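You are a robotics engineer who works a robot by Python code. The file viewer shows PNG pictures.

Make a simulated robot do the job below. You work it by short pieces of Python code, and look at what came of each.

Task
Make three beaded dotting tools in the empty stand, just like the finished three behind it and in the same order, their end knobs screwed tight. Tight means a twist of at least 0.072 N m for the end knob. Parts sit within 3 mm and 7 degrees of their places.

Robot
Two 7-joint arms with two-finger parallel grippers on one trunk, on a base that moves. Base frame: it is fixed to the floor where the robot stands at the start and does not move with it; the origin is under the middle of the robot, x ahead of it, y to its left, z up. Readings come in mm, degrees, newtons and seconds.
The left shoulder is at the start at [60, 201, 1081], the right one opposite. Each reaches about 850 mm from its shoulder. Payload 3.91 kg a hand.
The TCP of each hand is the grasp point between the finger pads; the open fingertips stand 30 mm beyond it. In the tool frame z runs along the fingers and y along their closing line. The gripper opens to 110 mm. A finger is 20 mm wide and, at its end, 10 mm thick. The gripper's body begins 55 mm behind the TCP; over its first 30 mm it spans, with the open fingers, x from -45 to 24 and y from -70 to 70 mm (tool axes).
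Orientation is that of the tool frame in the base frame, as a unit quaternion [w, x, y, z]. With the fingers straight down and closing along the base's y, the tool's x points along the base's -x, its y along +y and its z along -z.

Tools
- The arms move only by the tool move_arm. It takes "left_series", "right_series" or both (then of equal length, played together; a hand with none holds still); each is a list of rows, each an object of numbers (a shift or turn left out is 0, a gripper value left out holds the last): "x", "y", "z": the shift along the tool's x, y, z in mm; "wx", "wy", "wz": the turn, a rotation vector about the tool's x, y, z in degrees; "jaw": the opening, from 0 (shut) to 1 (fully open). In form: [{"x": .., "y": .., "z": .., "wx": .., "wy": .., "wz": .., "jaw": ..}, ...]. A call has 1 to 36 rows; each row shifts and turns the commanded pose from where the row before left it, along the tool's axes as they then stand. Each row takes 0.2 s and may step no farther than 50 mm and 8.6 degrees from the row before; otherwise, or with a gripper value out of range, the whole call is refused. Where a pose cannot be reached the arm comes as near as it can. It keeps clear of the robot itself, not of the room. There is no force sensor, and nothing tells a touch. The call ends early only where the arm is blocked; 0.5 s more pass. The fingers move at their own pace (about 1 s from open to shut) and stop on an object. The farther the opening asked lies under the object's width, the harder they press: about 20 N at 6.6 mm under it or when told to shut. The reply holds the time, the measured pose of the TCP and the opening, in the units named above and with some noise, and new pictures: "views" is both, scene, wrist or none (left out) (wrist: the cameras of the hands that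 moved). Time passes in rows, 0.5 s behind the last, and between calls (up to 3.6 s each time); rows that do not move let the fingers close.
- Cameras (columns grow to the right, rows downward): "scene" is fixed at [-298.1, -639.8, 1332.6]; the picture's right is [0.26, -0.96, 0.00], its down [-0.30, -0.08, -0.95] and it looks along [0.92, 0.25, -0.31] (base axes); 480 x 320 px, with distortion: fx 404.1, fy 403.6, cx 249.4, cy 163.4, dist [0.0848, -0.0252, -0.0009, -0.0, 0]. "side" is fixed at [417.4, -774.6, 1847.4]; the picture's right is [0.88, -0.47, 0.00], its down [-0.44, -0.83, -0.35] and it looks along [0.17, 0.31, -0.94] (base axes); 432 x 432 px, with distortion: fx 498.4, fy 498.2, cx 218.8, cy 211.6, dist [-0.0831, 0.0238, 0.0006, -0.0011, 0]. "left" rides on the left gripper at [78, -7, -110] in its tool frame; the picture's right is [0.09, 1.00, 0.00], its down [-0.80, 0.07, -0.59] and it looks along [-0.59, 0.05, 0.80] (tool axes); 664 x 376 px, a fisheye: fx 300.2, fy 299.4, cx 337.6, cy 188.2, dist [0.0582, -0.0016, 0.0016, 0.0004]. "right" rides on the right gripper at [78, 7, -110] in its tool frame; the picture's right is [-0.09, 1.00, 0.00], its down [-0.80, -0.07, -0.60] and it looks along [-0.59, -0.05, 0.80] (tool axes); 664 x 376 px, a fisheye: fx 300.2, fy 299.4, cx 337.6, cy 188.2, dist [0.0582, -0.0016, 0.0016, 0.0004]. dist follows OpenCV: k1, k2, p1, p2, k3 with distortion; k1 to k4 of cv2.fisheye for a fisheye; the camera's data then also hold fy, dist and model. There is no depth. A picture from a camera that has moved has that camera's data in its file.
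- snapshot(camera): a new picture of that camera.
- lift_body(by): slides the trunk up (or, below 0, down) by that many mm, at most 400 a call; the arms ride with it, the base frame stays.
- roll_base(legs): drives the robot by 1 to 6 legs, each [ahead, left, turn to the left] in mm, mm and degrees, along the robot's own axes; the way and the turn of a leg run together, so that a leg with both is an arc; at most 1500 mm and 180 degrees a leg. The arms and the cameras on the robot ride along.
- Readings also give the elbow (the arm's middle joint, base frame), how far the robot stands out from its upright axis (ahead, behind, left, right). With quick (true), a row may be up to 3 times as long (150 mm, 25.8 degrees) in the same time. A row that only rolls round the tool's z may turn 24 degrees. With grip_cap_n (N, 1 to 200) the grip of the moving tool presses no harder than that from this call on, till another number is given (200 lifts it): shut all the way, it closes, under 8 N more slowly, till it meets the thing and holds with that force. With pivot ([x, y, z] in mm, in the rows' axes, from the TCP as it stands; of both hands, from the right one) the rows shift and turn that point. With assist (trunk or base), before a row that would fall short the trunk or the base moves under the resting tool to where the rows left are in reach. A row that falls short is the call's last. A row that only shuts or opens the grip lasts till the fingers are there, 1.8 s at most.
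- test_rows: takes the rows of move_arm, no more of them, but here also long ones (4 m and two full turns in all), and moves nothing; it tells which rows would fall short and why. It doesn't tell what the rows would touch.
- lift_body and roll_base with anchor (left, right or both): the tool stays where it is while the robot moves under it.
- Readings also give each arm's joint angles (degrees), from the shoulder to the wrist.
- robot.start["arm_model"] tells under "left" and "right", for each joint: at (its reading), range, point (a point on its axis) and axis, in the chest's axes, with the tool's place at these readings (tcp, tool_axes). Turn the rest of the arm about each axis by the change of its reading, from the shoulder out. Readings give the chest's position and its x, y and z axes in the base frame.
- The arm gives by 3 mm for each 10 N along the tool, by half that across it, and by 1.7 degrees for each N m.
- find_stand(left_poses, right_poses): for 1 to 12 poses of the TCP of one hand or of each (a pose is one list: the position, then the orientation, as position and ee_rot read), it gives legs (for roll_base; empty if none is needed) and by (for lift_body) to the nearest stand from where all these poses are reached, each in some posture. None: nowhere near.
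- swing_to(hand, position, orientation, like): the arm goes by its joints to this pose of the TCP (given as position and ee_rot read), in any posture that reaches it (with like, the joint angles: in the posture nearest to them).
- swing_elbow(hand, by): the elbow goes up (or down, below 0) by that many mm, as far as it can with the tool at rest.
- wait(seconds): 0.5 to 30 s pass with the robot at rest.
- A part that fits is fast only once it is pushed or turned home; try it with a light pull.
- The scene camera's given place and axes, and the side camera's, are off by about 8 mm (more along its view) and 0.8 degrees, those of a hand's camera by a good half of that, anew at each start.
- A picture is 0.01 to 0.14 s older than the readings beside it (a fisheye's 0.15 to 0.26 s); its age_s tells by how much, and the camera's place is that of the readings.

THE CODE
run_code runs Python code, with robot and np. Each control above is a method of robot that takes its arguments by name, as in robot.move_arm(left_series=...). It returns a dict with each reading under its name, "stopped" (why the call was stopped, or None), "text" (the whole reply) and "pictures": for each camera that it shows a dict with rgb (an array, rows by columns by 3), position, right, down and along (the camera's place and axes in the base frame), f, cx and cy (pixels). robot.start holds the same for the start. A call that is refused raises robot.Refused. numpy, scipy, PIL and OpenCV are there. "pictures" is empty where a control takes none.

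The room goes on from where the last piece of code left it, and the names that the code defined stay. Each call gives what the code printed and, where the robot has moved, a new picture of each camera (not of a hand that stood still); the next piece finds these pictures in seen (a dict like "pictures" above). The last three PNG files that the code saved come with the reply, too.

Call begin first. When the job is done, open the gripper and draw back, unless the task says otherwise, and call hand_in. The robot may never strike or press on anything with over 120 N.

Request:
begin()

```text
The code runs in /workdir/runs/start0.
clock: 0.0
left_position: [370.4, -70.0, 1190.8]
left_ee_rot: [0.0, 0.0, 1.0, 0.001]
left_width: 109.9
left_joint angles: [-52.9, 31.4, -5.6, 74.4, -10.4, 89.3, 49.3]
left_elbow: [165.8, 168.4, 1399.1]
right_position: [289.7, -425.3, 1239.6]
right_ee_rot: [-0.001, -0.001, 1.0, 0.001]
right_width: 109.8
right_joint angles: [31.1, -9.8, 8.5, 83.7, -17.1, 97.7, -26.2]
right_elbow: [9.8, -288.1, 1405.0]
trunk travel left (down, up): [-525.0, 65.0]
robot x, y, heading: [-1.0, 1.6, -0.3]
stands out: [424.0, 287.0, 297.0, 496.0]
chest position: [1.1, -0.4, 1082.0]
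chest axes: [[1.0, 0.0, -0.0011], [0.0, 1.0, 0.001], [0.0011, -0.001, 1.0]]
at 0 s; pictures: scene, right, left, side
```

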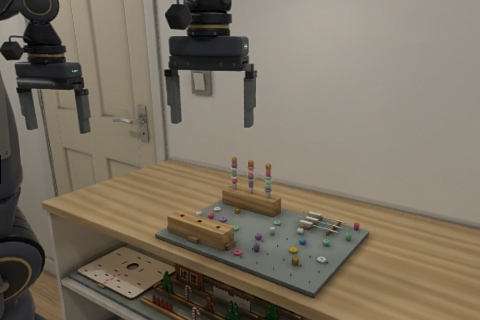

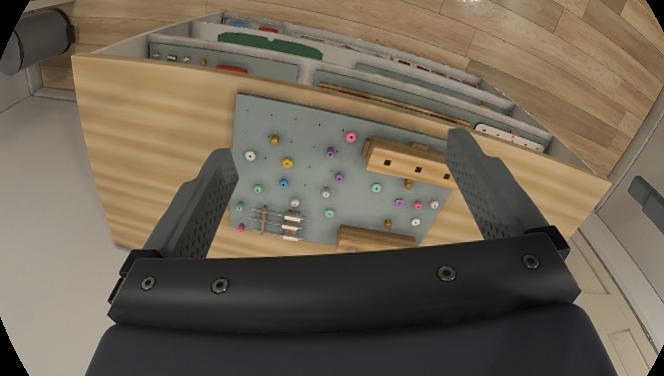

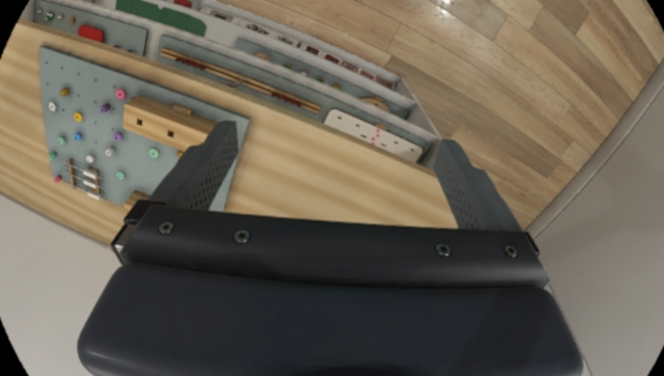

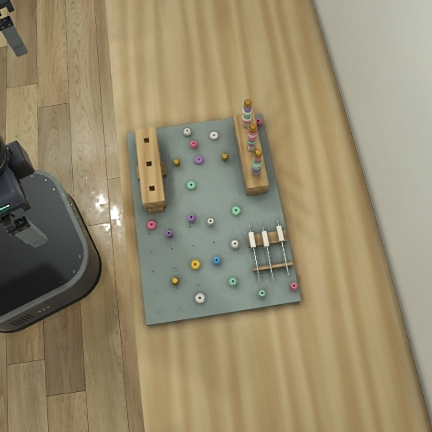

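```python
import cv2, json
from PIL import Image
print(robot.start.keys())
for k,v in robot.start['pictures'].items():
    print(k, {a:(b if a!='rgb' else b.shape) for a,b in v.items()})
print(robot.start['arm_model'])
def crop(p, box, s, name):
    im = Image.fromarray(p['rgb'] if isinstance(p,dict) else p).crop(box)
    im = im.resize((int(im.width*s), int(im.height*s)), Image.BICUBIC)
    im.save(name)
P=robot.start['pictures']
crop(P['scene'],(140,140,390,310),5,'a.png')
crop(P['side'],(110,85,320,335),5,'b.png')
crop(P['right'],(210,80,470,260),5,'c.png')
```

```text
dict_keys(['stopped', 'text', 'clock', 'left_position', 'left_ee_rot', 'left_width', 'left_joint angles', 'left_elbow', 'right_position', 'right_ee_rot', 'right_width', 'right_joint angles', 'right_elbow', 'trunk travel left (down, up)', 'robot x, y, heading', 'stands out', 'chest position', 'chest axes', 'pictures', 'arm_model'])
scene {'position': array([-298.1, -639.8, 1332.6]), 'right': array([ 0.2627, -0.9649,  0.    ]), 'down': array([-0.2951, -0.0803, -0.9521]), 'along': array([ 0.9186,  0.2501, -0.3058]), 'f': 404.1, 'cx': 249.4, 'cy': 163.4, 'fy': 403.6, 'dist': array([ 0.0848, -0.0252, -0.0009, -0.    ,  0.    ]), 'model': 'radial', 'age_s': 0.119, 'rgb': (320, 480, 3)}
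right {'position': array([ 211.1, -418.4, 1351.5]), 'right': array([0.0875, 0.9962, 0.0029]), 'down': array([ 0.8016, -0.0721,  0.5936]), 'along': array([ 0.5915, -0.0496, -0.8048]), 'f': 300.2, 'cx': 337.6, 'cy': 188.2, 'fy': 299.4, 'dist': array([ 0.0582, -0.0016,  0.0016,  0.0004]), 'model': 'fisheye', 'age_s': 0.222, 'rgb': (376, 664, 3)}
left {'position': array([ 293.6,  -76.8, 1300.1]), 'right': array([-0.0871,  0.9962,  0.0013]), 'down': array([0.8009, 0.0692, 0.5948]), 'along': array([ 0.5925,  0.0528, -0.8039]), 'f': 300.2, 'cx': 337.6, 'cy': 188.2, 'fy': 299.4, 'dist': array([ 0.0582, -0.0016,  0.0016,  0.0004]), 'model': 'fisheye', 'age_s': 0.179, 'rgb': (376, 664, 3)}
side {'position': array([ 417.4, -774.6, 1847.4]), 'right': array([ 0.8824, -0.4705,  0.    ]), 'down': array([-0.4401, -0.8254, -0.3536]), 'along': array([ 0.1664,  0.312 , -0.9354]), 'f': 498.4, 'cx': 218.8, 'cy': 211.6, 'fy': 498.2, 'dist': array([-0.0831,  0.0238,  0.0006, -0.0011,  0.    ]), 'model': 'radial', 'age_s': 0.126, 'rgb': (432, 432, 3)}
{'left': {'at': [-52.88, 31.44, -5.55, 74.41, -10.43, 89.33, 49.26], 'range': [[-129.0, 129.0], [-84.0, 118.0], [-147.0, 147.0], [2.0, 152.0], [-164.0, 164.0], [-115.0, 115.0], [-172.0, 172.0]], 'point': [[59.0, 147.2, -151.1], [58.9, 202.5, 0.1], [90.7, 192.7, 95.9], [164.9, 169.7, 319.3], [230.0, 94.0, 318.3], [368.5, -66.7, 316.2], [368.5, -66.8, 246.2]], 'axis': [[-0.001, 0.3439, 0.939], [0.7976, 0.5666, -0.2067], [-0.3137, 0.0971, -0.9446], [0.7441, 0.6431, -0.181], [-0.6525, 0.7577, 0.0101], [0.7578, 0.6525, 0.0001], [-0.0011, 0.0011, 1.0]], 'slides': [False, False, False, False, False, False, False], 'tcp': [368.7, -67.0, 111.2], 'tool_axes': [[-1.0, 0.0001, -0.0011], [0.0001, 1.0, -0.0011], [0.0011, -0.0011, -1.0]]}, 'right': {'at': [31.12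, -9.81, 8.49, 83.69, -17.15, 97.7, -26.2], 'range': [[-129.0, 129.0], [-84.0, 118.0], [-147.0, 147.0], [2.0, 152.0], [-164.0, 164.0], [-115.0, 115.0], [-172.0, 172.0]], 'point': [[59.0, -145.3, -150.7], [58.9, -200.3, 0.5], [44.0, -226.1, 97.4], [9.2, -286.2, 323.6], [97.9, -329.9, 337.1], [286.5, -422.7, 365.8], [286.6, -422.8, 295.8]], 'axis': [[0.001, 0.3419, -0.9397], [0.5165, 0.8045, 0.2933], [-0.147, -0.2541, 0.956], [0.3862, 0.875, 0.292], [0.889, -0.4376, 0.1353], [0.4416, 0.8972, -0.0002], [0.0011, -0.0007, -1.0]], 'slides': [False, False, False, False, False, False, False], 'tcp': [286.8, -422.9, 160.8], 'tool_axes': [[-1.0, 0.0002, -0.0011], [0.0002, 1.0, -0.0007], [0.0011, -0.0007, -1.0]]}}
at 0 s; pictures: a.png, b.png, c.png
```

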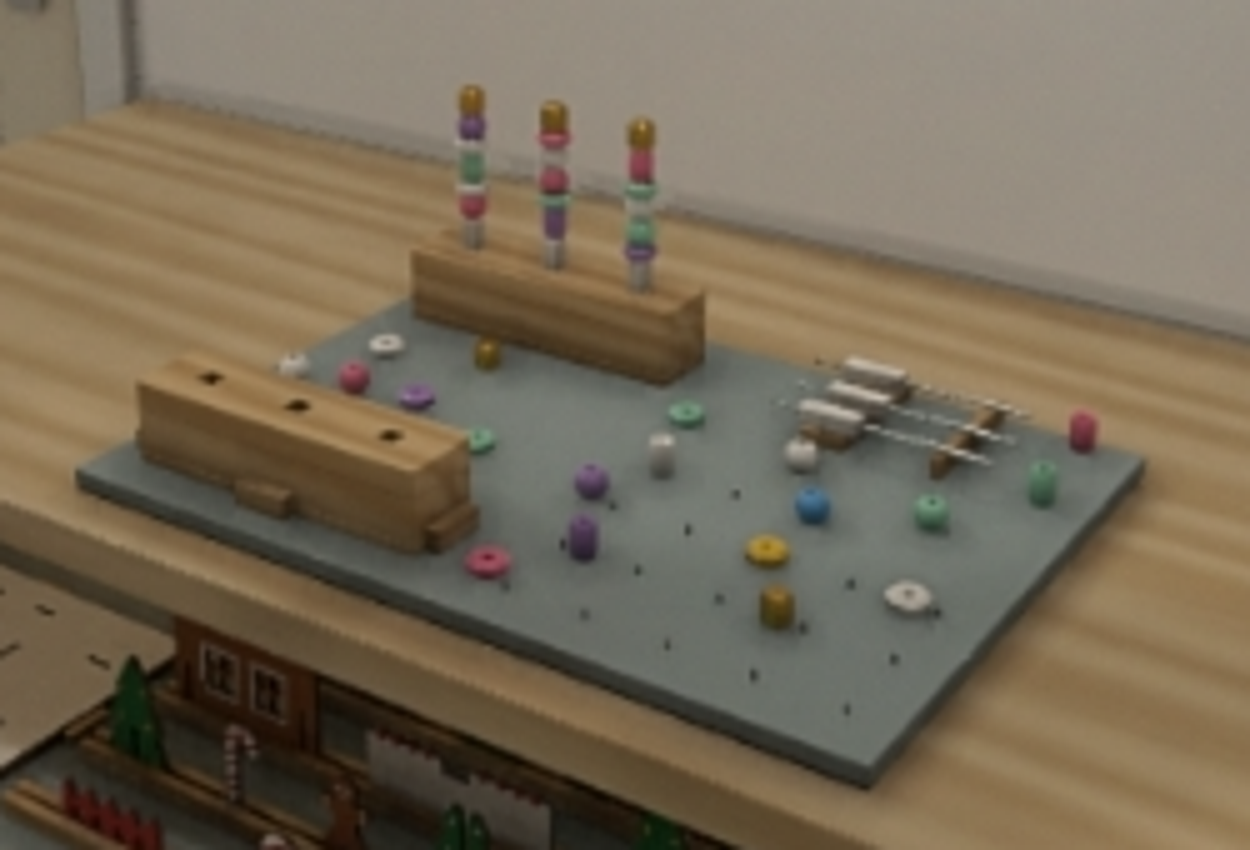

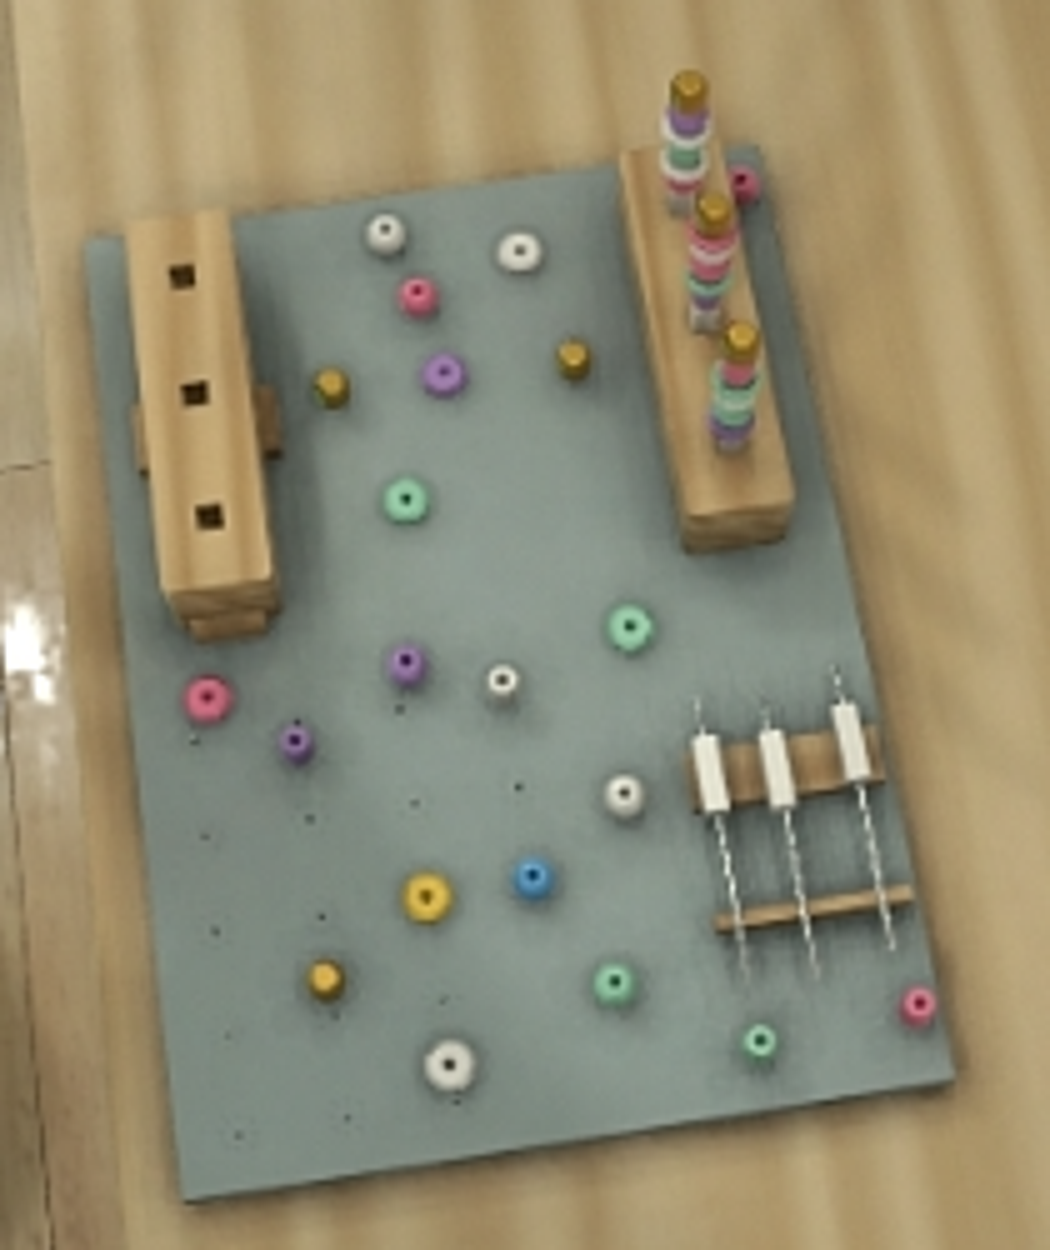

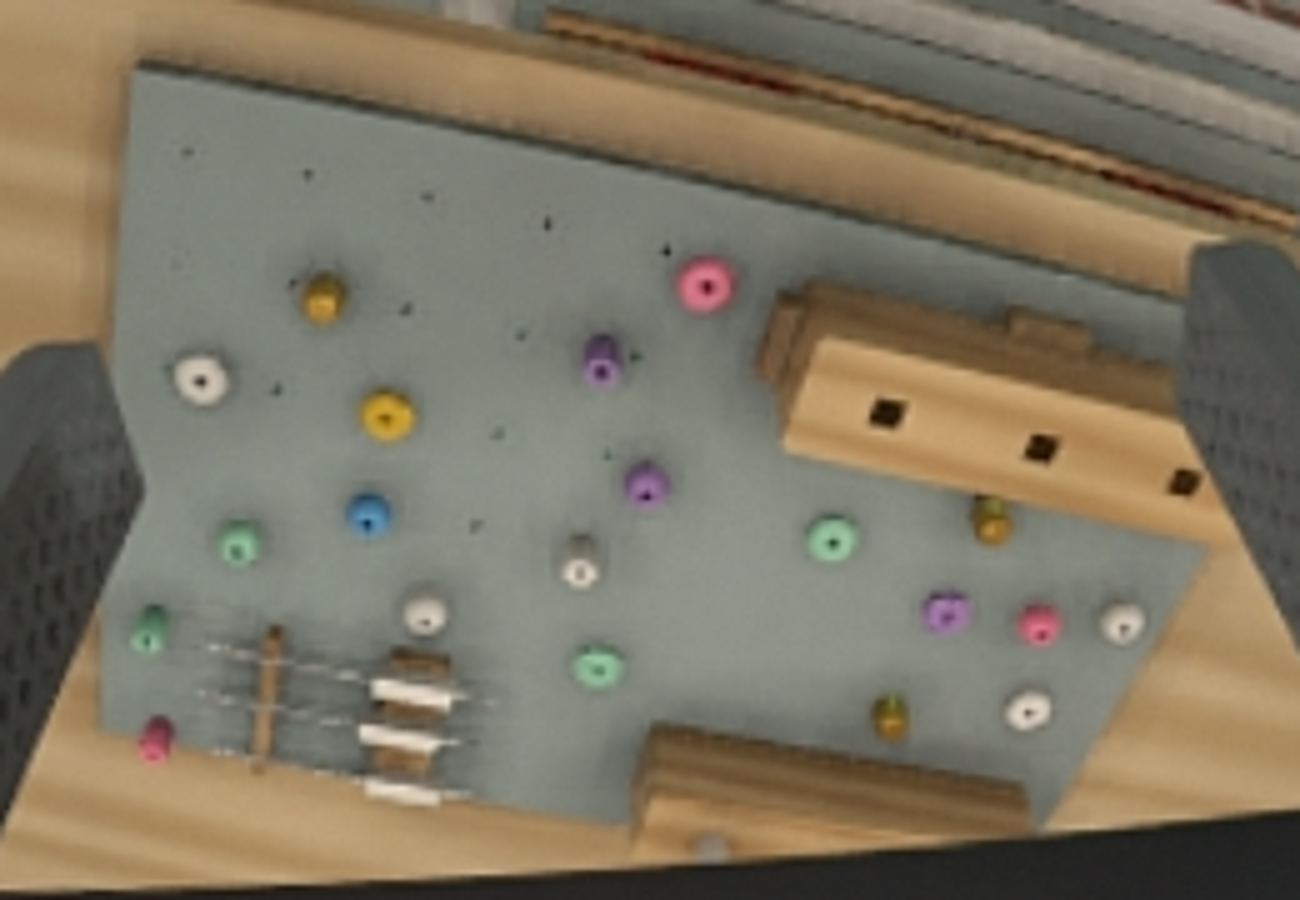

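```python
from scipy.spatial.transform import Rotation as Rot
from scipy.optimize import least_squares
np.set_printoptions(precision=2, suppress=True, linewidth=160)
def Kmat(p): return np.array([[p['f'],0,p['cx']],[0,p['fy'],p['cy']],[0,0,1.]])
def Rcam(p):
    R=np.array([p['right'],p['down'],p['along']],float).T
    u,s,vt=np.linalg.svd(R); return u@vt
def ray_c(p,uv):
    uv=np.array(uv,float).reshape(-1,1,2)
    if p['model']=='fisheye':
        x=(uv[:,0,0]-p['cx'])/p['f']; y=(uv[:,0,1]-p['cy'])/p['fy']
        td=np.hypot(x,y); th=td.copy(); k=p['dist']
        for i in range(20):
            th=td/(1+k[0]*th**2+k[1]*th**4+k[2]*th**6+k[3]*th**8)
        s=np.sin(th)/np.maximum(td,1e-9)
        d=np.c_[x*s,y*s,np.cos(th)]
    else:
        n=cv2.undistortPoints(uv,Kmat(p),np.array(p['dist'],float)).reshape(-1,2)
        d=np.c_[n,np.ones(len(n))]; d/=np.linalg.norm(d,axis=1)[:,None]
    return d
def ray(p,uv):
    d=ray_c(p,uv)@Rcam(p).T
    return d[0] if np.ndim(uv)==1 else d
def proj_c(p,Xc):
    Xc=np.atleast_2d(Xc)
    k=p['dist']
    if p['model']=='fisheye':
        r=np.hypot(Xc[:,0],Xc[:,1]); th=np.arctan2(r,Xc[:,2])
        td=th*(1+k[0]*th**2+k[1]*th**4+k[2]*th**6+k[3]*th**8)
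        s=td/np.maximum(r,1e-9)
        return np.c_[p['f']*Xc[:,0]*s+p['cx'],p['fy']*Xc[:,1]*s+p['cy']]
    uv,_=cv2.projectPoints(Xc.astype(float),np.zeros(3),np.zeros(3),Kmat(p),np.array(k,float))
    return uv.reshape(-1,2)
def proj(p,X):
    X=np.array(X,float)
    uv=proj_c(p,(np.atleast_2d(X)-p['position'])@Rcam(p))
    return uv[0] if X.ndim==1 else uv
def onz(p,uv,z):
    d=ray(p,uv); o=np.array(p['position'])
    if d.ndim==1: return o+d*(z-o[2])/d[2]
    return o+d*((z-o[2])/d[:,2])[:,None]
def tri(obs):
    A=np.zeros((3,3));b=np.zeros(3)
    for p,uv in obs:
        d=ray(p,uv);M=np.eye(3)-np.outer(d,d);A+=M;b+=M@p['position']
    X=np.linalg.solve(A,b)
    return X,[np.round(proj(p,X)-uv,1) for p,uv in obs]
sc=lambda x,y:(140+x/5-.5,140+y/5-.5)
sd=lambda x,y:(110+x/5-.5,85+y/5-.5)
rr=lambda x,y:(210+x/5-.5,80+y/5-.5)
pts={'h1':((210,378),(181,275),(1183,483)),'h2':((297,405),(194,393),(1041,448)),'h3':((390,436),(209,516),(887,413)),
'matcorner':((872,768),(186,1198),(137,68)),'pinkdisc':((487,560),(207,697),(706,286)),'whitedisc':((908,594),(449,1064),(201,380)),
'pinkbarrel':((1083,418),(918,1003),(153,750)),'whitedisc2':((386,344),(519,251),(1028,711)),'rod1':((830,412),(711,772),(410,692))}
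for k,(a,b,c) in pts.items():
    print(k,*tri([(P['scene'],sc(*a)),(P['side'],sd(*b)),(P['right'],rr(*c))]))
for k,(a,b) in {'k1':((471,90),(688,85)),'k2':((553,105),(714,207)),'k3':((641,122),(741,336))}.items():
    print(k,*tri([(P['scene'],sc(*a)),(P['side'],sd(*b))]))
```

```text
h1 [ 523.64 -245.36  913.1 ] [array([-0.1, -0.1]), array([0.1, 0.1]), array([-0.,  0.])]
h2 [ 504.12 -299.46  914.14] [array([0.3, 0.1]), array([-0.1,  0.3]), array([0.7, 0.3])]
h3 [ 485.29 -353.47  914.33] [array([0.8, 0.1]), array([-0.3,  0.6]), array([1.6, 0.3])]
matcorner [ 352.4  -591.13  876.84] [array([ 3. , -0.2]), array([-2.6,  1.9]), array([4.4, 2. ])]
pinkdisc [ 451.03 -410.79  878.59] [array([1.4, 0.2]), array([-0.8,  1. ]), array([2.4, 0.9])]
whitedisc [ 467.51 -593.69  883.92] [array([ 3.1, -0.7]), array([-1.6,  1.4]), array([4.1, 0.4])]
pinkbarrel [ 639.44 -660.48  894.06] [array([ 2.8, -1.2]), array([-1.1,  1.2]), array([ 3.5, -0.5])]
whitedisc2 [ 665.97 -284.6   875.19] [array([ 0.2, -0.5]), array([0.4, 0.3]), array([ 0.6, -0.7])]
rod1 [ 615.5  -540.66  892.09] [array([ 2.5, -1. ]), array([-0.7,  1.4]), array([ 3.6, -0.6])]
k1 [ 726.51 -314.98 1005.2 ] [array([-0.2, -0.1]), array([0.2, 0.3])]
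k2 [ 707.85 -367.88 1006.12] [array([-0., -0.]), array([0., 0.])]
k3 [ 689.05 -421.28 1006.64] [array([0.2, 0.1]), array([-0.1, -0.2])]
at 0 s; pictures: none, as the robot has not moved
```

```python
crop(P['side'],(0,0,432,432),2.5,'a.png')
crop(P['scene'],(0,0,480,320),2.5,'b.png')
crop(P['right'],(0,0,664,376),2,'c.png')
ang=np.radians(-19.6)
U=np.array([np.cos(ang),np.sin(ang),0]);V=np.array([-np.sin(ang),np.cos(ang),0]);Z=np.array([0,0,1.])
def uvz(X): X=np.array(X); return np.stack([X@U,X@V,X[...,2]],-1)
def W(u,v,z): return u*U+v*V+z*Z
for uv in [(104,0),(120,200),(138,430),(316,0),(431,400)]:
    print(uv,uvz(onz(P['side'],uv,862)))
for uv in [(100,270),(92,288),(70,185),(45,172),(5,332)]:
    print(uv,[onz(P['side'],uv,z) for z in (100,250)])
```

```text
(104, 0) [501.65 398.95 862.  ]
(120, 200) [ 502.88 -163.89  862.  ]
(138, 430) [ 497.88 -624.27  862.  ]
(316, 0) [1041.65  318.44  862.  ]
(431, 400) [1049.41 -657.46  862.  ]
(100, 270) [array([ 244.28, -188.92,  100.  ]), array([ 259.14, -239.19,  250.  ])]
(92, 288) [array([ 192.53, -236.09,  100.  ]), array([ 211.83, -282.31,  250.  ])]
(70, 185) [array([274.15, 174.71, 100.  ]), array([286.44,  93.22, 250.  ])]
(45, 172) [array([207.67, 273.36, 100.  ]), array([225.67, 183.4 , 250.  ])]
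(5, 332) [array([-141.71, -237.24,  100.  ]), array([ -93.72, -283.36,  250.  ])]
at 0 s; pictures: a.png, b.png, c.png
```

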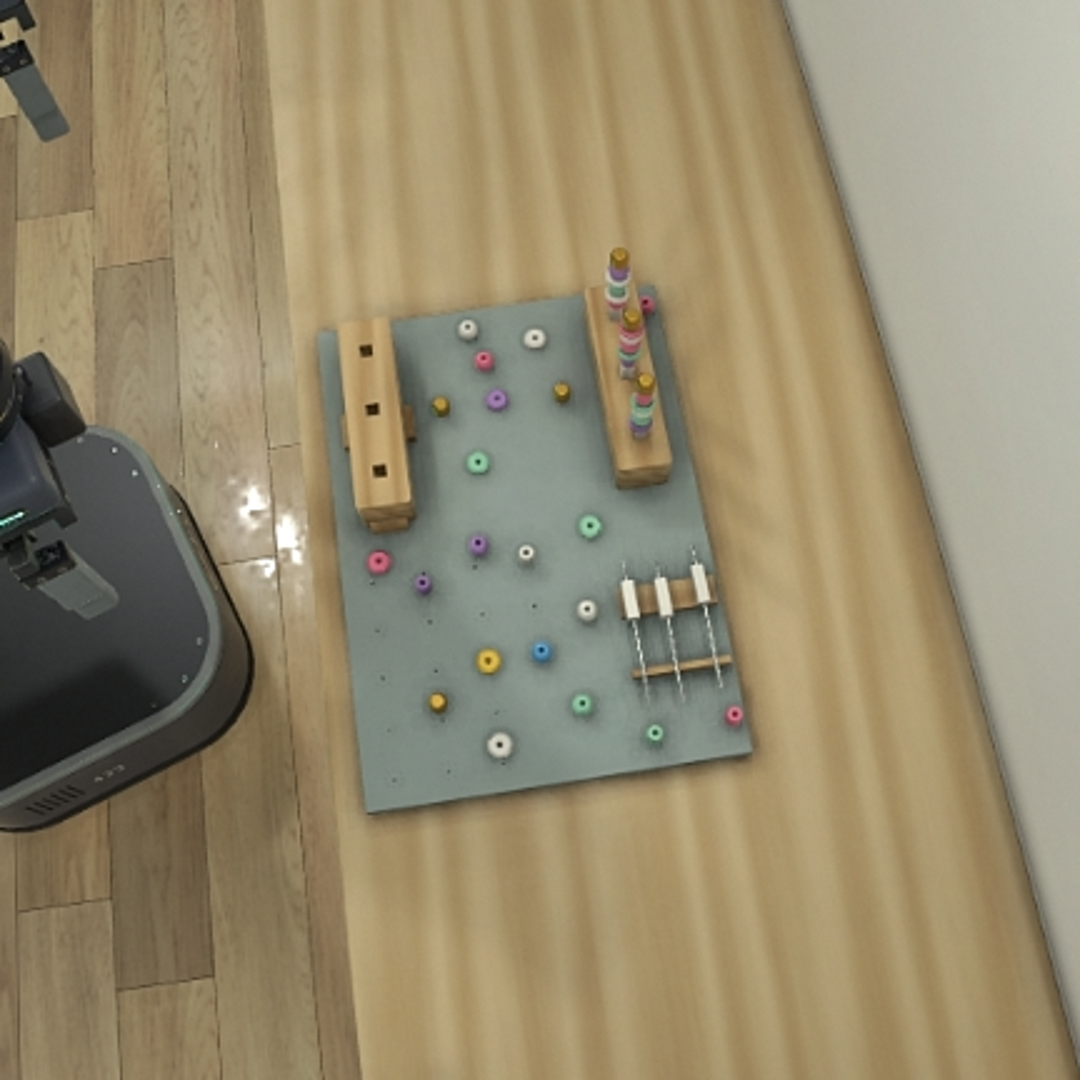

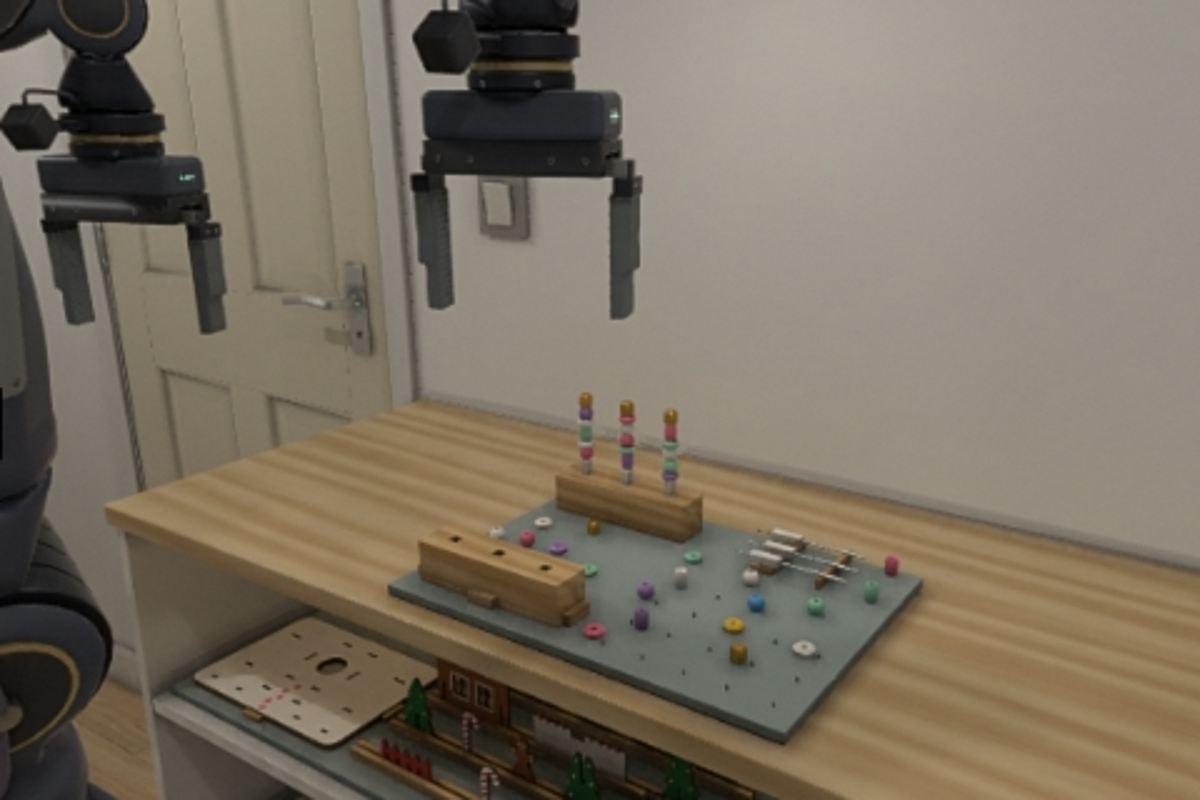

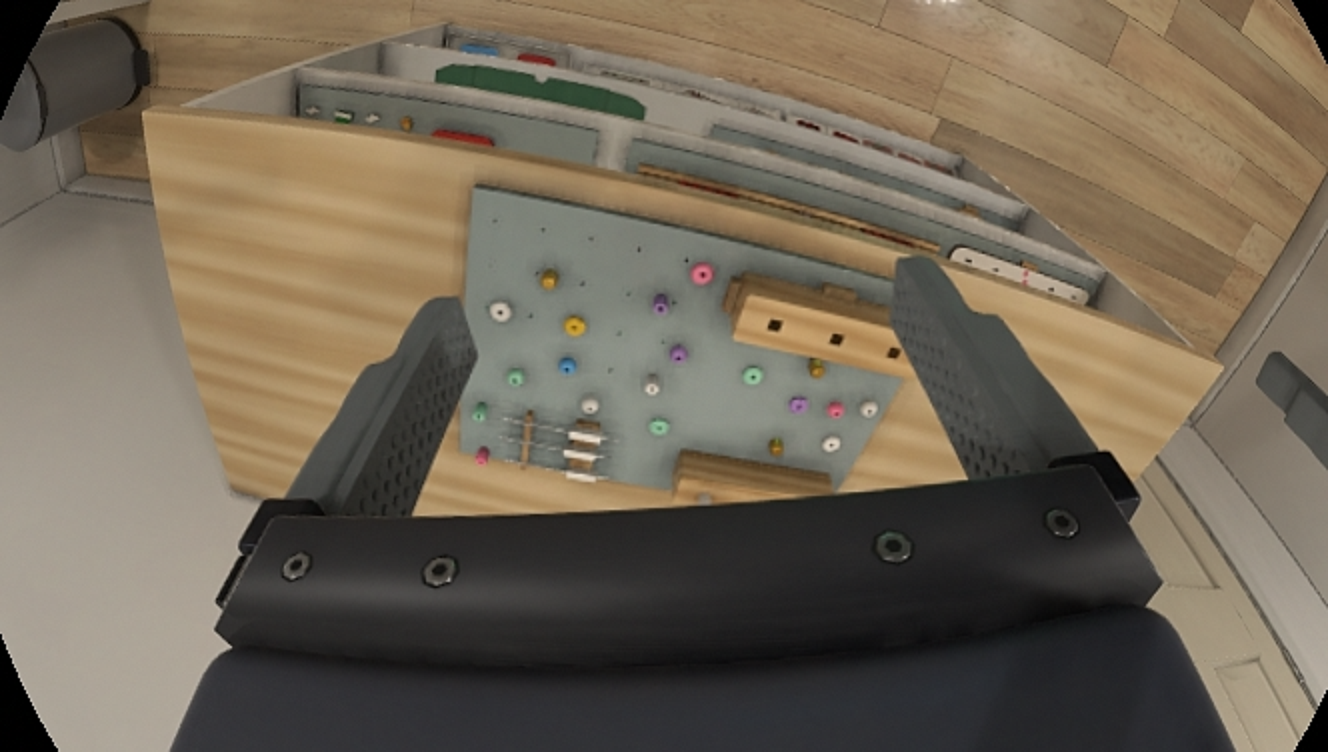

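```python
r=robot.roll_base(legs=[[0,0,-19.5],[140,-110,0]])
print(r['text'])
```

```text
clock: 2.9
left_position: [420.7, -337.2, 1189.4]
left_ee_rot: [-0.001, 0.168, 0.986, 0.002]
left_width: 109.9
left_joint angles: [-52.9, 31.5, -5.6, 74.3, -10.4, 89.4, 49.2]
left_elbow: [306.1, -48.2, 1401.8]
right_position: [226.4, -647.6, 1239.9]
right_ee_rot: [-0.001, 0.168, 0.986, 0.002]
right_width: 109.8
right_joint angles: [31.1, -9.7, 8.5, 83.6, -17.1, 97.8, -26.2]
right_elbow: [9.6, -424.9, 1400.5]
trunk travel left (down, up): [-525.0, 65.0]
robot x, y, heading: [93.2, -148.5, -19.1]
stands out: [425.0, 287.0, 297.0, 496.0]
chest position: [94.4, -151.8, 1080.3]
chest axes: [[0.944, -0.3299, -0.0015], [0.3299, 0.944, 0.0014], [0.001, -0.0018, 1.0]]
at 3 s; pictures: scene, right, left, side
```

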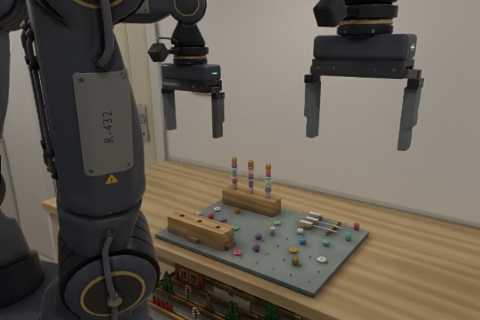

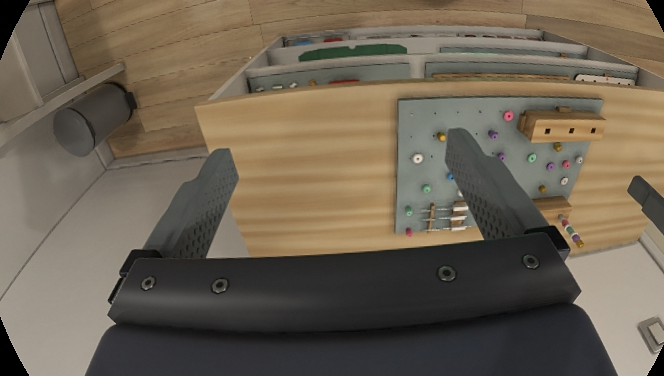

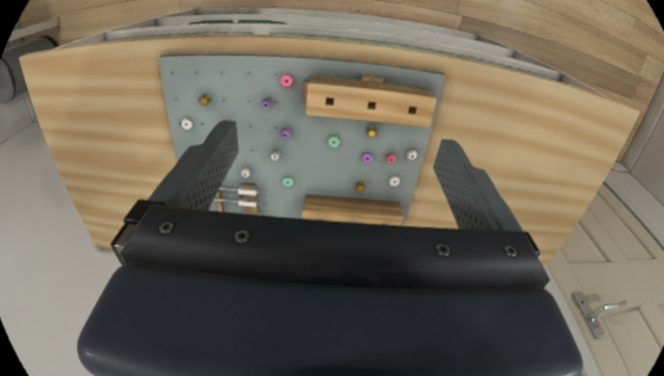

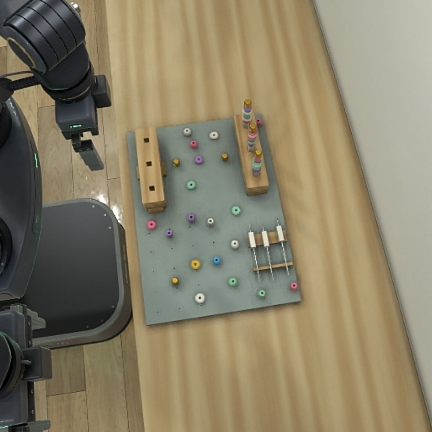

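```python
s=robot.snapshot(camera='right'); print(s.keys()); print(s['text'])
L=[]
for i in range(8):
    r=robot.wait(seconds=0.5)
    L.append(list(r['right_position'])+list(r['right_ee_rot'])+list(r['left_position'])+[r['right_width']]+list(r['chest position'])+list(r['robot x, y, heading']))
np.set_printoptions(precision=4)
L=np.array(L);print(L);print(L.std(0))
for i in range(4):
    s=robot.snapshot(camera='right');p=s['pictures']['right'];print(p['position'],p['right'],p['down'],p['along'],p['age_s'])
np.set_printoptions(precision=2)
```

```text
dict_keys(['stopped', 'text', 'taken', 'pictures'])
taken
[[ 225.5   -646.6   1240.3     -0.001    0.168    0.986    0.001  421.1   -337.4   1189.9    109.8     93.9   -152.1   1081.5     93.1   -148.4    -19.1  ]
 [ 225.4   -646.4   1240.3     -0.001    0.168    0.986    0.001  421.    -337.2   1189.8    109.8     93.9   -152.    1081.5     93.1   -148.3    -19.1  ]
 [ 225.4   -646.4   1240.3     -0.001    0.168    0.986    0.001  420.9   -337.2   1189.9    109.8     93.9   -152.    1081.5     93.    -148.3    -19.1  ]
 [ 225.4   -646.4   1240.3     -0.001    0.168    0.986    0.001  421.    -337.2   1189.9    109.8     93.9   -152.    1081.5     93.1   -148.3    -19.1  ]
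 [ 225.4   -646.4   1240.3     -0.001    0.168    0.986    0.001  421.    -337.2   1189.9    109.8     93.9   -152.1   1081.5     93.1   -148.3    -19.1  ]
 [ 225.4   -646.4   1240.3     -0.001    0.168    0.986    0.001  421.    -337.2   1189.9    109.8     93.9   -152.    1081.5     93.1   -148.3    -19.1  ]
 [ 225.4   -646.4   1240.3     -0.001    0.168    0.986    0.001  421.    -337.2   1189.9    109.8     93.9   -152.    1081.5     93.1   -148.3    -19.1  ]
 [ 225.4   -646.4   1240.3     -0.001    0.168    0.986    0.001  421.    -337.2   1189.9    109.8     93.9   -152.    1081.5     93.1   -148.3    -19.1  ]]
[0.0331 0.0661 0.     0.     0.     0.     0.     0.05   0.0661 0.0331 0.     0.     0.0433 0.     0.0331 0.0331 0.    ]
[ 155.4 -615.  1351.2] [0.4109 0.9117 0.0022] [ 0.7337 -0.332   0.5928] [ 0.5412 -0.2419 -0.8053] 0.205
[ 155.4 -615.  1351.2] [0.4109 0.9117 0.0022] [ 0.7337 -0.332   0.5928] [ 0.5412 -0.2419 -0.8053] 0.205
[ 155.4 -615.  1351.2] [0.4109 0.9117 0.0022] [ 0.7337 -0.332   0.5928] [ 0.5412 -0.2419 -0.8053] 0.205
[ 155.4 -615.  1351.2] [0.4109 0.9117 0.0022] [ 0.7337 -0.332   0.5928] [ 0.5412 -0.2419 -0.8053] 0.205
at 7 s; pictures: scene, side
```

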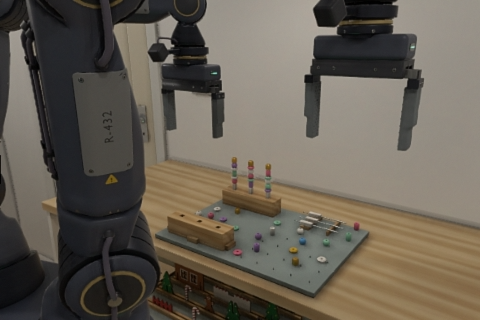

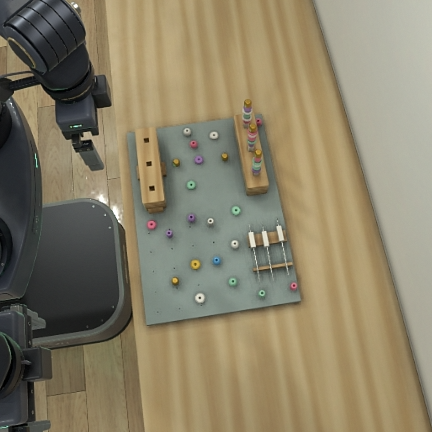

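```python
import pickle, os
MB=np.array([U,V,Z])   # base -> mat frame
def q2R(q): return Rot.from_quat([q[1],q[2],q[3],q[0]]).as_matrix()
def R2q(R): q=Rot.from_matrix(R).as_quat(); return [q[3],q[0],q[1],q[2]]
def meas(r,h): return MB@np.array(r[h+'_position']), MB@q2R(r[h+'_ee_rot'])
def toM(p):
    q=dict(p)
    for k in ('position','right','down','along'): q[k]=MB@np.array(p[k])
    return q
RD=np.diag([-1.,1,-1])
def rx(a): return Rot.from_euler('x',a,degrees=True).as_matrix()
def ry(a): return Rot.from_euler('y',a,degrees=True).as_matrix()
def rz(a): return Rot.from_euler('z',a,degrees=True).as_matrix()
def ori(yaw=0,pitch=0,roll=0):
    # pitch>0: fingers lean forward (away from camera side); yaw about vertical
    return rz(yaw)@ry(-pitch)@rx(roll)@RD
last=r
cmd={h:meas(r,h) for h in ('left','right')}
def rows_to(p0,R0,p1,R1,step=30,astep=7,n=None):
    w=Rot.from_matrix(R0.T@R1).as_rotvec()
    if n is None: n=max(1,int(np.ceil(np.linalg.norm(p1-p0)/step)),int(np.ceil(np.degrees(np.linalg.norm(w))/astep)))
    rows=[];R=R0.copy();dw=w/n
    for i in range(n):
        d=R.T@(p1-p0)/n; wd=np.degrees(dw)
        rows.append(dict(x=float(d[0]),y=float(d[1]),z=float(d[2]),wx=float(wd[0]),wy=float(wd[1]),wz=float(wd[2])))
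        R=R@Rot.from_rotvec(dw).as_matrix()
    return rows
def err(h,r=None):
    p,R=meas(r or last,h)
    return p-cmd[h][0], np.degrees(Rot.from_matrix(R@cmd[h][1].T).as_rotvec())
class Stop(Exception): pass
def plan(h,wps,step=30,astep=7):
    p,R=cmd[h];rows=[]
    for w in wps:
        if isinstance(w,tuple): p1,R1=np.array(w[0],float),w[1]
        else: p1,R1=np.array(w,float),R
        rows+=rows_to(p,R,p1,R1,step,astep);p,R=p1,R1
    return rows,p,R
def go(h,*wps,step=30,astep=7,jaw=None,cap=None,verbose=True,test=True):
    global last
    rows,p,R=plan(h,wps,step,astep)
    if jaw is not None: rows[0]['jaw']=float(jaw/110)
    for i in range(0,len(rows),36):
        kw={h+'_series':rows[i:i+36]}
        if cap is not None: kw['grip_cap_n']=cap
        last=robot.move_arm(**kw)
        if last['stopped']:
            print(last['text']); cmd[h]=meas(last,h); raise Stop(last['stopped'])
    cmd[h]=(p,R)
    if verbose:
        e=err(h);print(h,'at',p,'err',e[0],e[1],'w',last[h+'_width'],'J',last[h+'_joint angles'],'chestz',last['chest position'][2])
    return last
def test(h,*wps):
    rows,p,R=plan(h,wps,400,60)
    t=robot.test_rows(**{h+'_series':rows}); return t['text']
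def jaw(h,mm,cap=None):
    global last
    kw={h+'_series':[{'jaw':float(mm/110)}]}
    if cap is not None: kw['grip_cap_n']=cap
    last=robot.move_arm(**kw); 
    return last[h+'_width']
SH=[]
def snap(c,tag=None):
    p=toM(robot.snapshot(camera=c)['pictures'][c]); p['cam']=c; p['tag']=tag; p['id']=len(SH)
    if c in cmd:
        p['cmd']=(cmd[c][0].copy(),cmd[c][1].copy()); p['meas']=meas(last,c); p['w']=last[c+'_width']
    SH.append(p); return p
print(cmd)
print(test('left',([480,120,1190],ori(0))))
print(test('right',([600,-330,1050],ori(0))))
```

```text
{'left': (array([ 509.72, -176.44, 1189.9 ]), array([[-1., -0., -0.],
       [-0.,  1.,  0.],
       [ 0.,  0., -1.]])), 'right': (array([ 429.18, -533.34, 1240.3 ]), array([[-1., -0., -0.],
       [-0.,  1.,  0.],
       [ 0.,  0., -1.]]))}
every row is in reach
every row is in reach
at 7 s; pictures: scene, side
```

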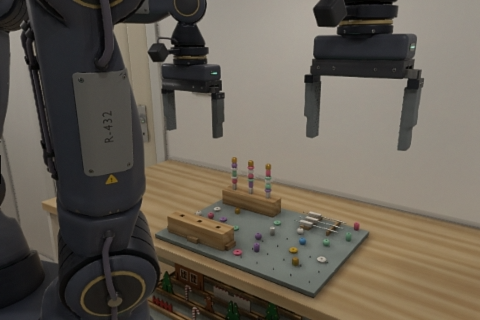

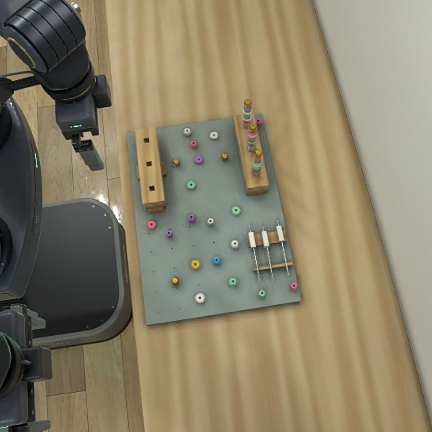

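```python
go('left',([500,130,1150],ori(0)))
go('right',([600,-330,1050],ori(0)))
p=snap('right'); crop(p,(0,0,664,376),2,'a.png')
print(p['position'])
```

```text
left at [ 500.  130. 1150.] err [-2.04  2.94 -2.  ] [0.21 0.15 0.26] w 109.9 J [-29.4, 0.3, -18.6, 102.3, -19.8, 81.9, 14.4] chestz 1080.7
right at [ 600. -330. 1050.] err [ 1.36  2.02 -1.1 ] [0.09 0.13 0.26] w 109.8 J [11.2, 23.1, 22.2, 95.4, -30.3, 69.6, 22.1] chestz 1079.9
[ 523.53 -323.74 1159.  ]
at 13 s; pictures: scene, right, left, side, a.png
```

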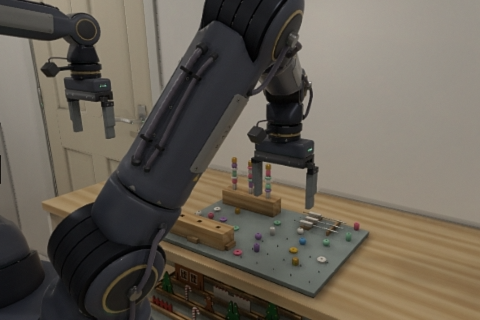

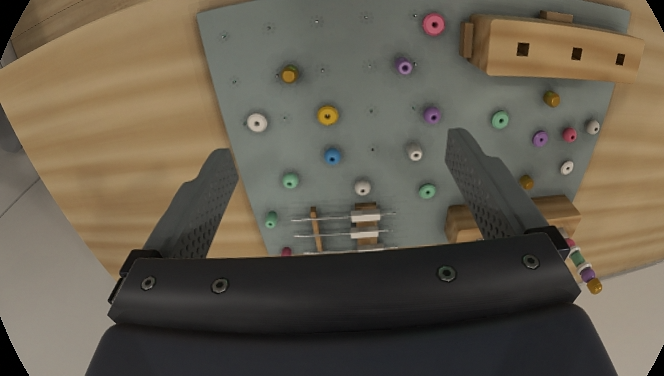

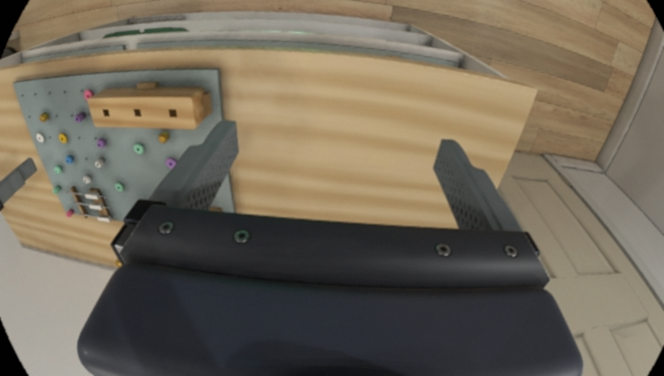

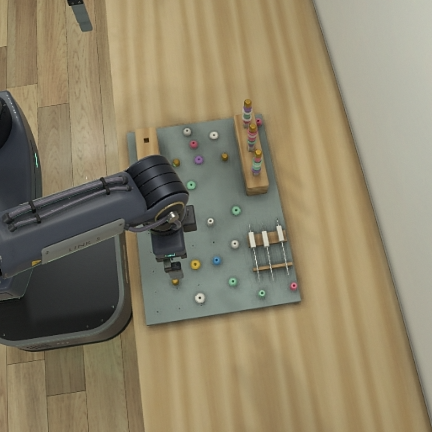

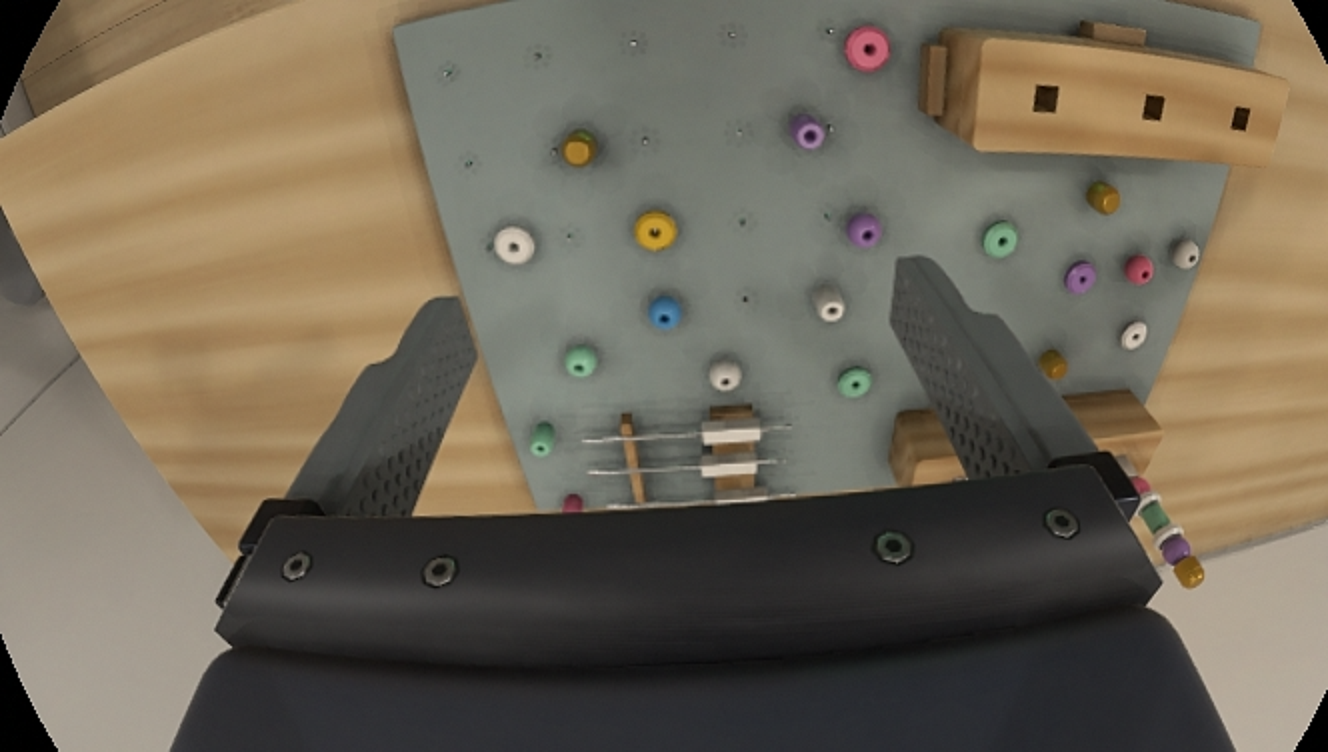

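```python
SV=[p]
for pos,o in [([720,-330,1000],ori(0)),([620,-330,980],ori(0)),([620,-200,1000],ori(0)),([640,-110,1010],ori(0)),([690,-110,1010],ori(0,30)),([715,-110,985],ori(0,35))]:
    t=test('right',(pos,o))
    if 'every row' not in t: print(pos,t); continue
    go('right',(pos,o)); SV.append(snap('right'))
crop(SV[1],(130,0,560,280),3,'a.png')
crop(SV[4],(130,0,560,280),3,'b.png')
crop(SV[-1],(130,0,560,280),3,'c.png')
```

```text
right at [ 720. -330. 1000.] err [-0.18  0.26 -1.6 ] [0.19 0.26 0.37] w 109.8 J [8.7, 44.6, 19.8, 69.5, -35.2, 73.5, 18.0] chestz 1081.8
right at [ 620. -330.  980.] err [ 0.69  0.52 -1.8 ] [0.   0.   0.26] w 109.8 J [12.9, 31.6, 20.5, 96.6, -35.7, 60.6, 24.9] chestz 1081.6
right at [ 620. -200. 1000.] err [2.09 2.22 0.9 ] [0.07 0.25 0.26] w 109.8 J [-4.3, 38.0, 21.4, 91.6, -35.0, 65.5, 41.0] chestz 1081.6
right at [ 640. -110. 1010.] err [-0.54  2.05  1.9 ] [0.07 0.25 0.26] w 109.8 J [-14.5, 47.5, 22.5, 78.9, -35.3, 71.6, 47.8] chestz 1080.7
right at [ 690. -110. 1010.] err [-1.46  2.55 -0.9 ] [-0.2   0.12  0.25] w 109.8 J [-22.2, 42.5, 11.3, 92.7, -61.8, 44.3, 70.1] chestz 1080.3
right at [ 715. -110.  985.] err [-0.25  1.37 -0.1 ] [-0.12 -0.09  0.12] w 109.8 J [-24.2, 46.3, 5.7, 92.5, -71.0, 37.4, 78.7] chestz 1080.3
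at 22 s; pictures: scene, right, side, a.png, b.png, c.png
```

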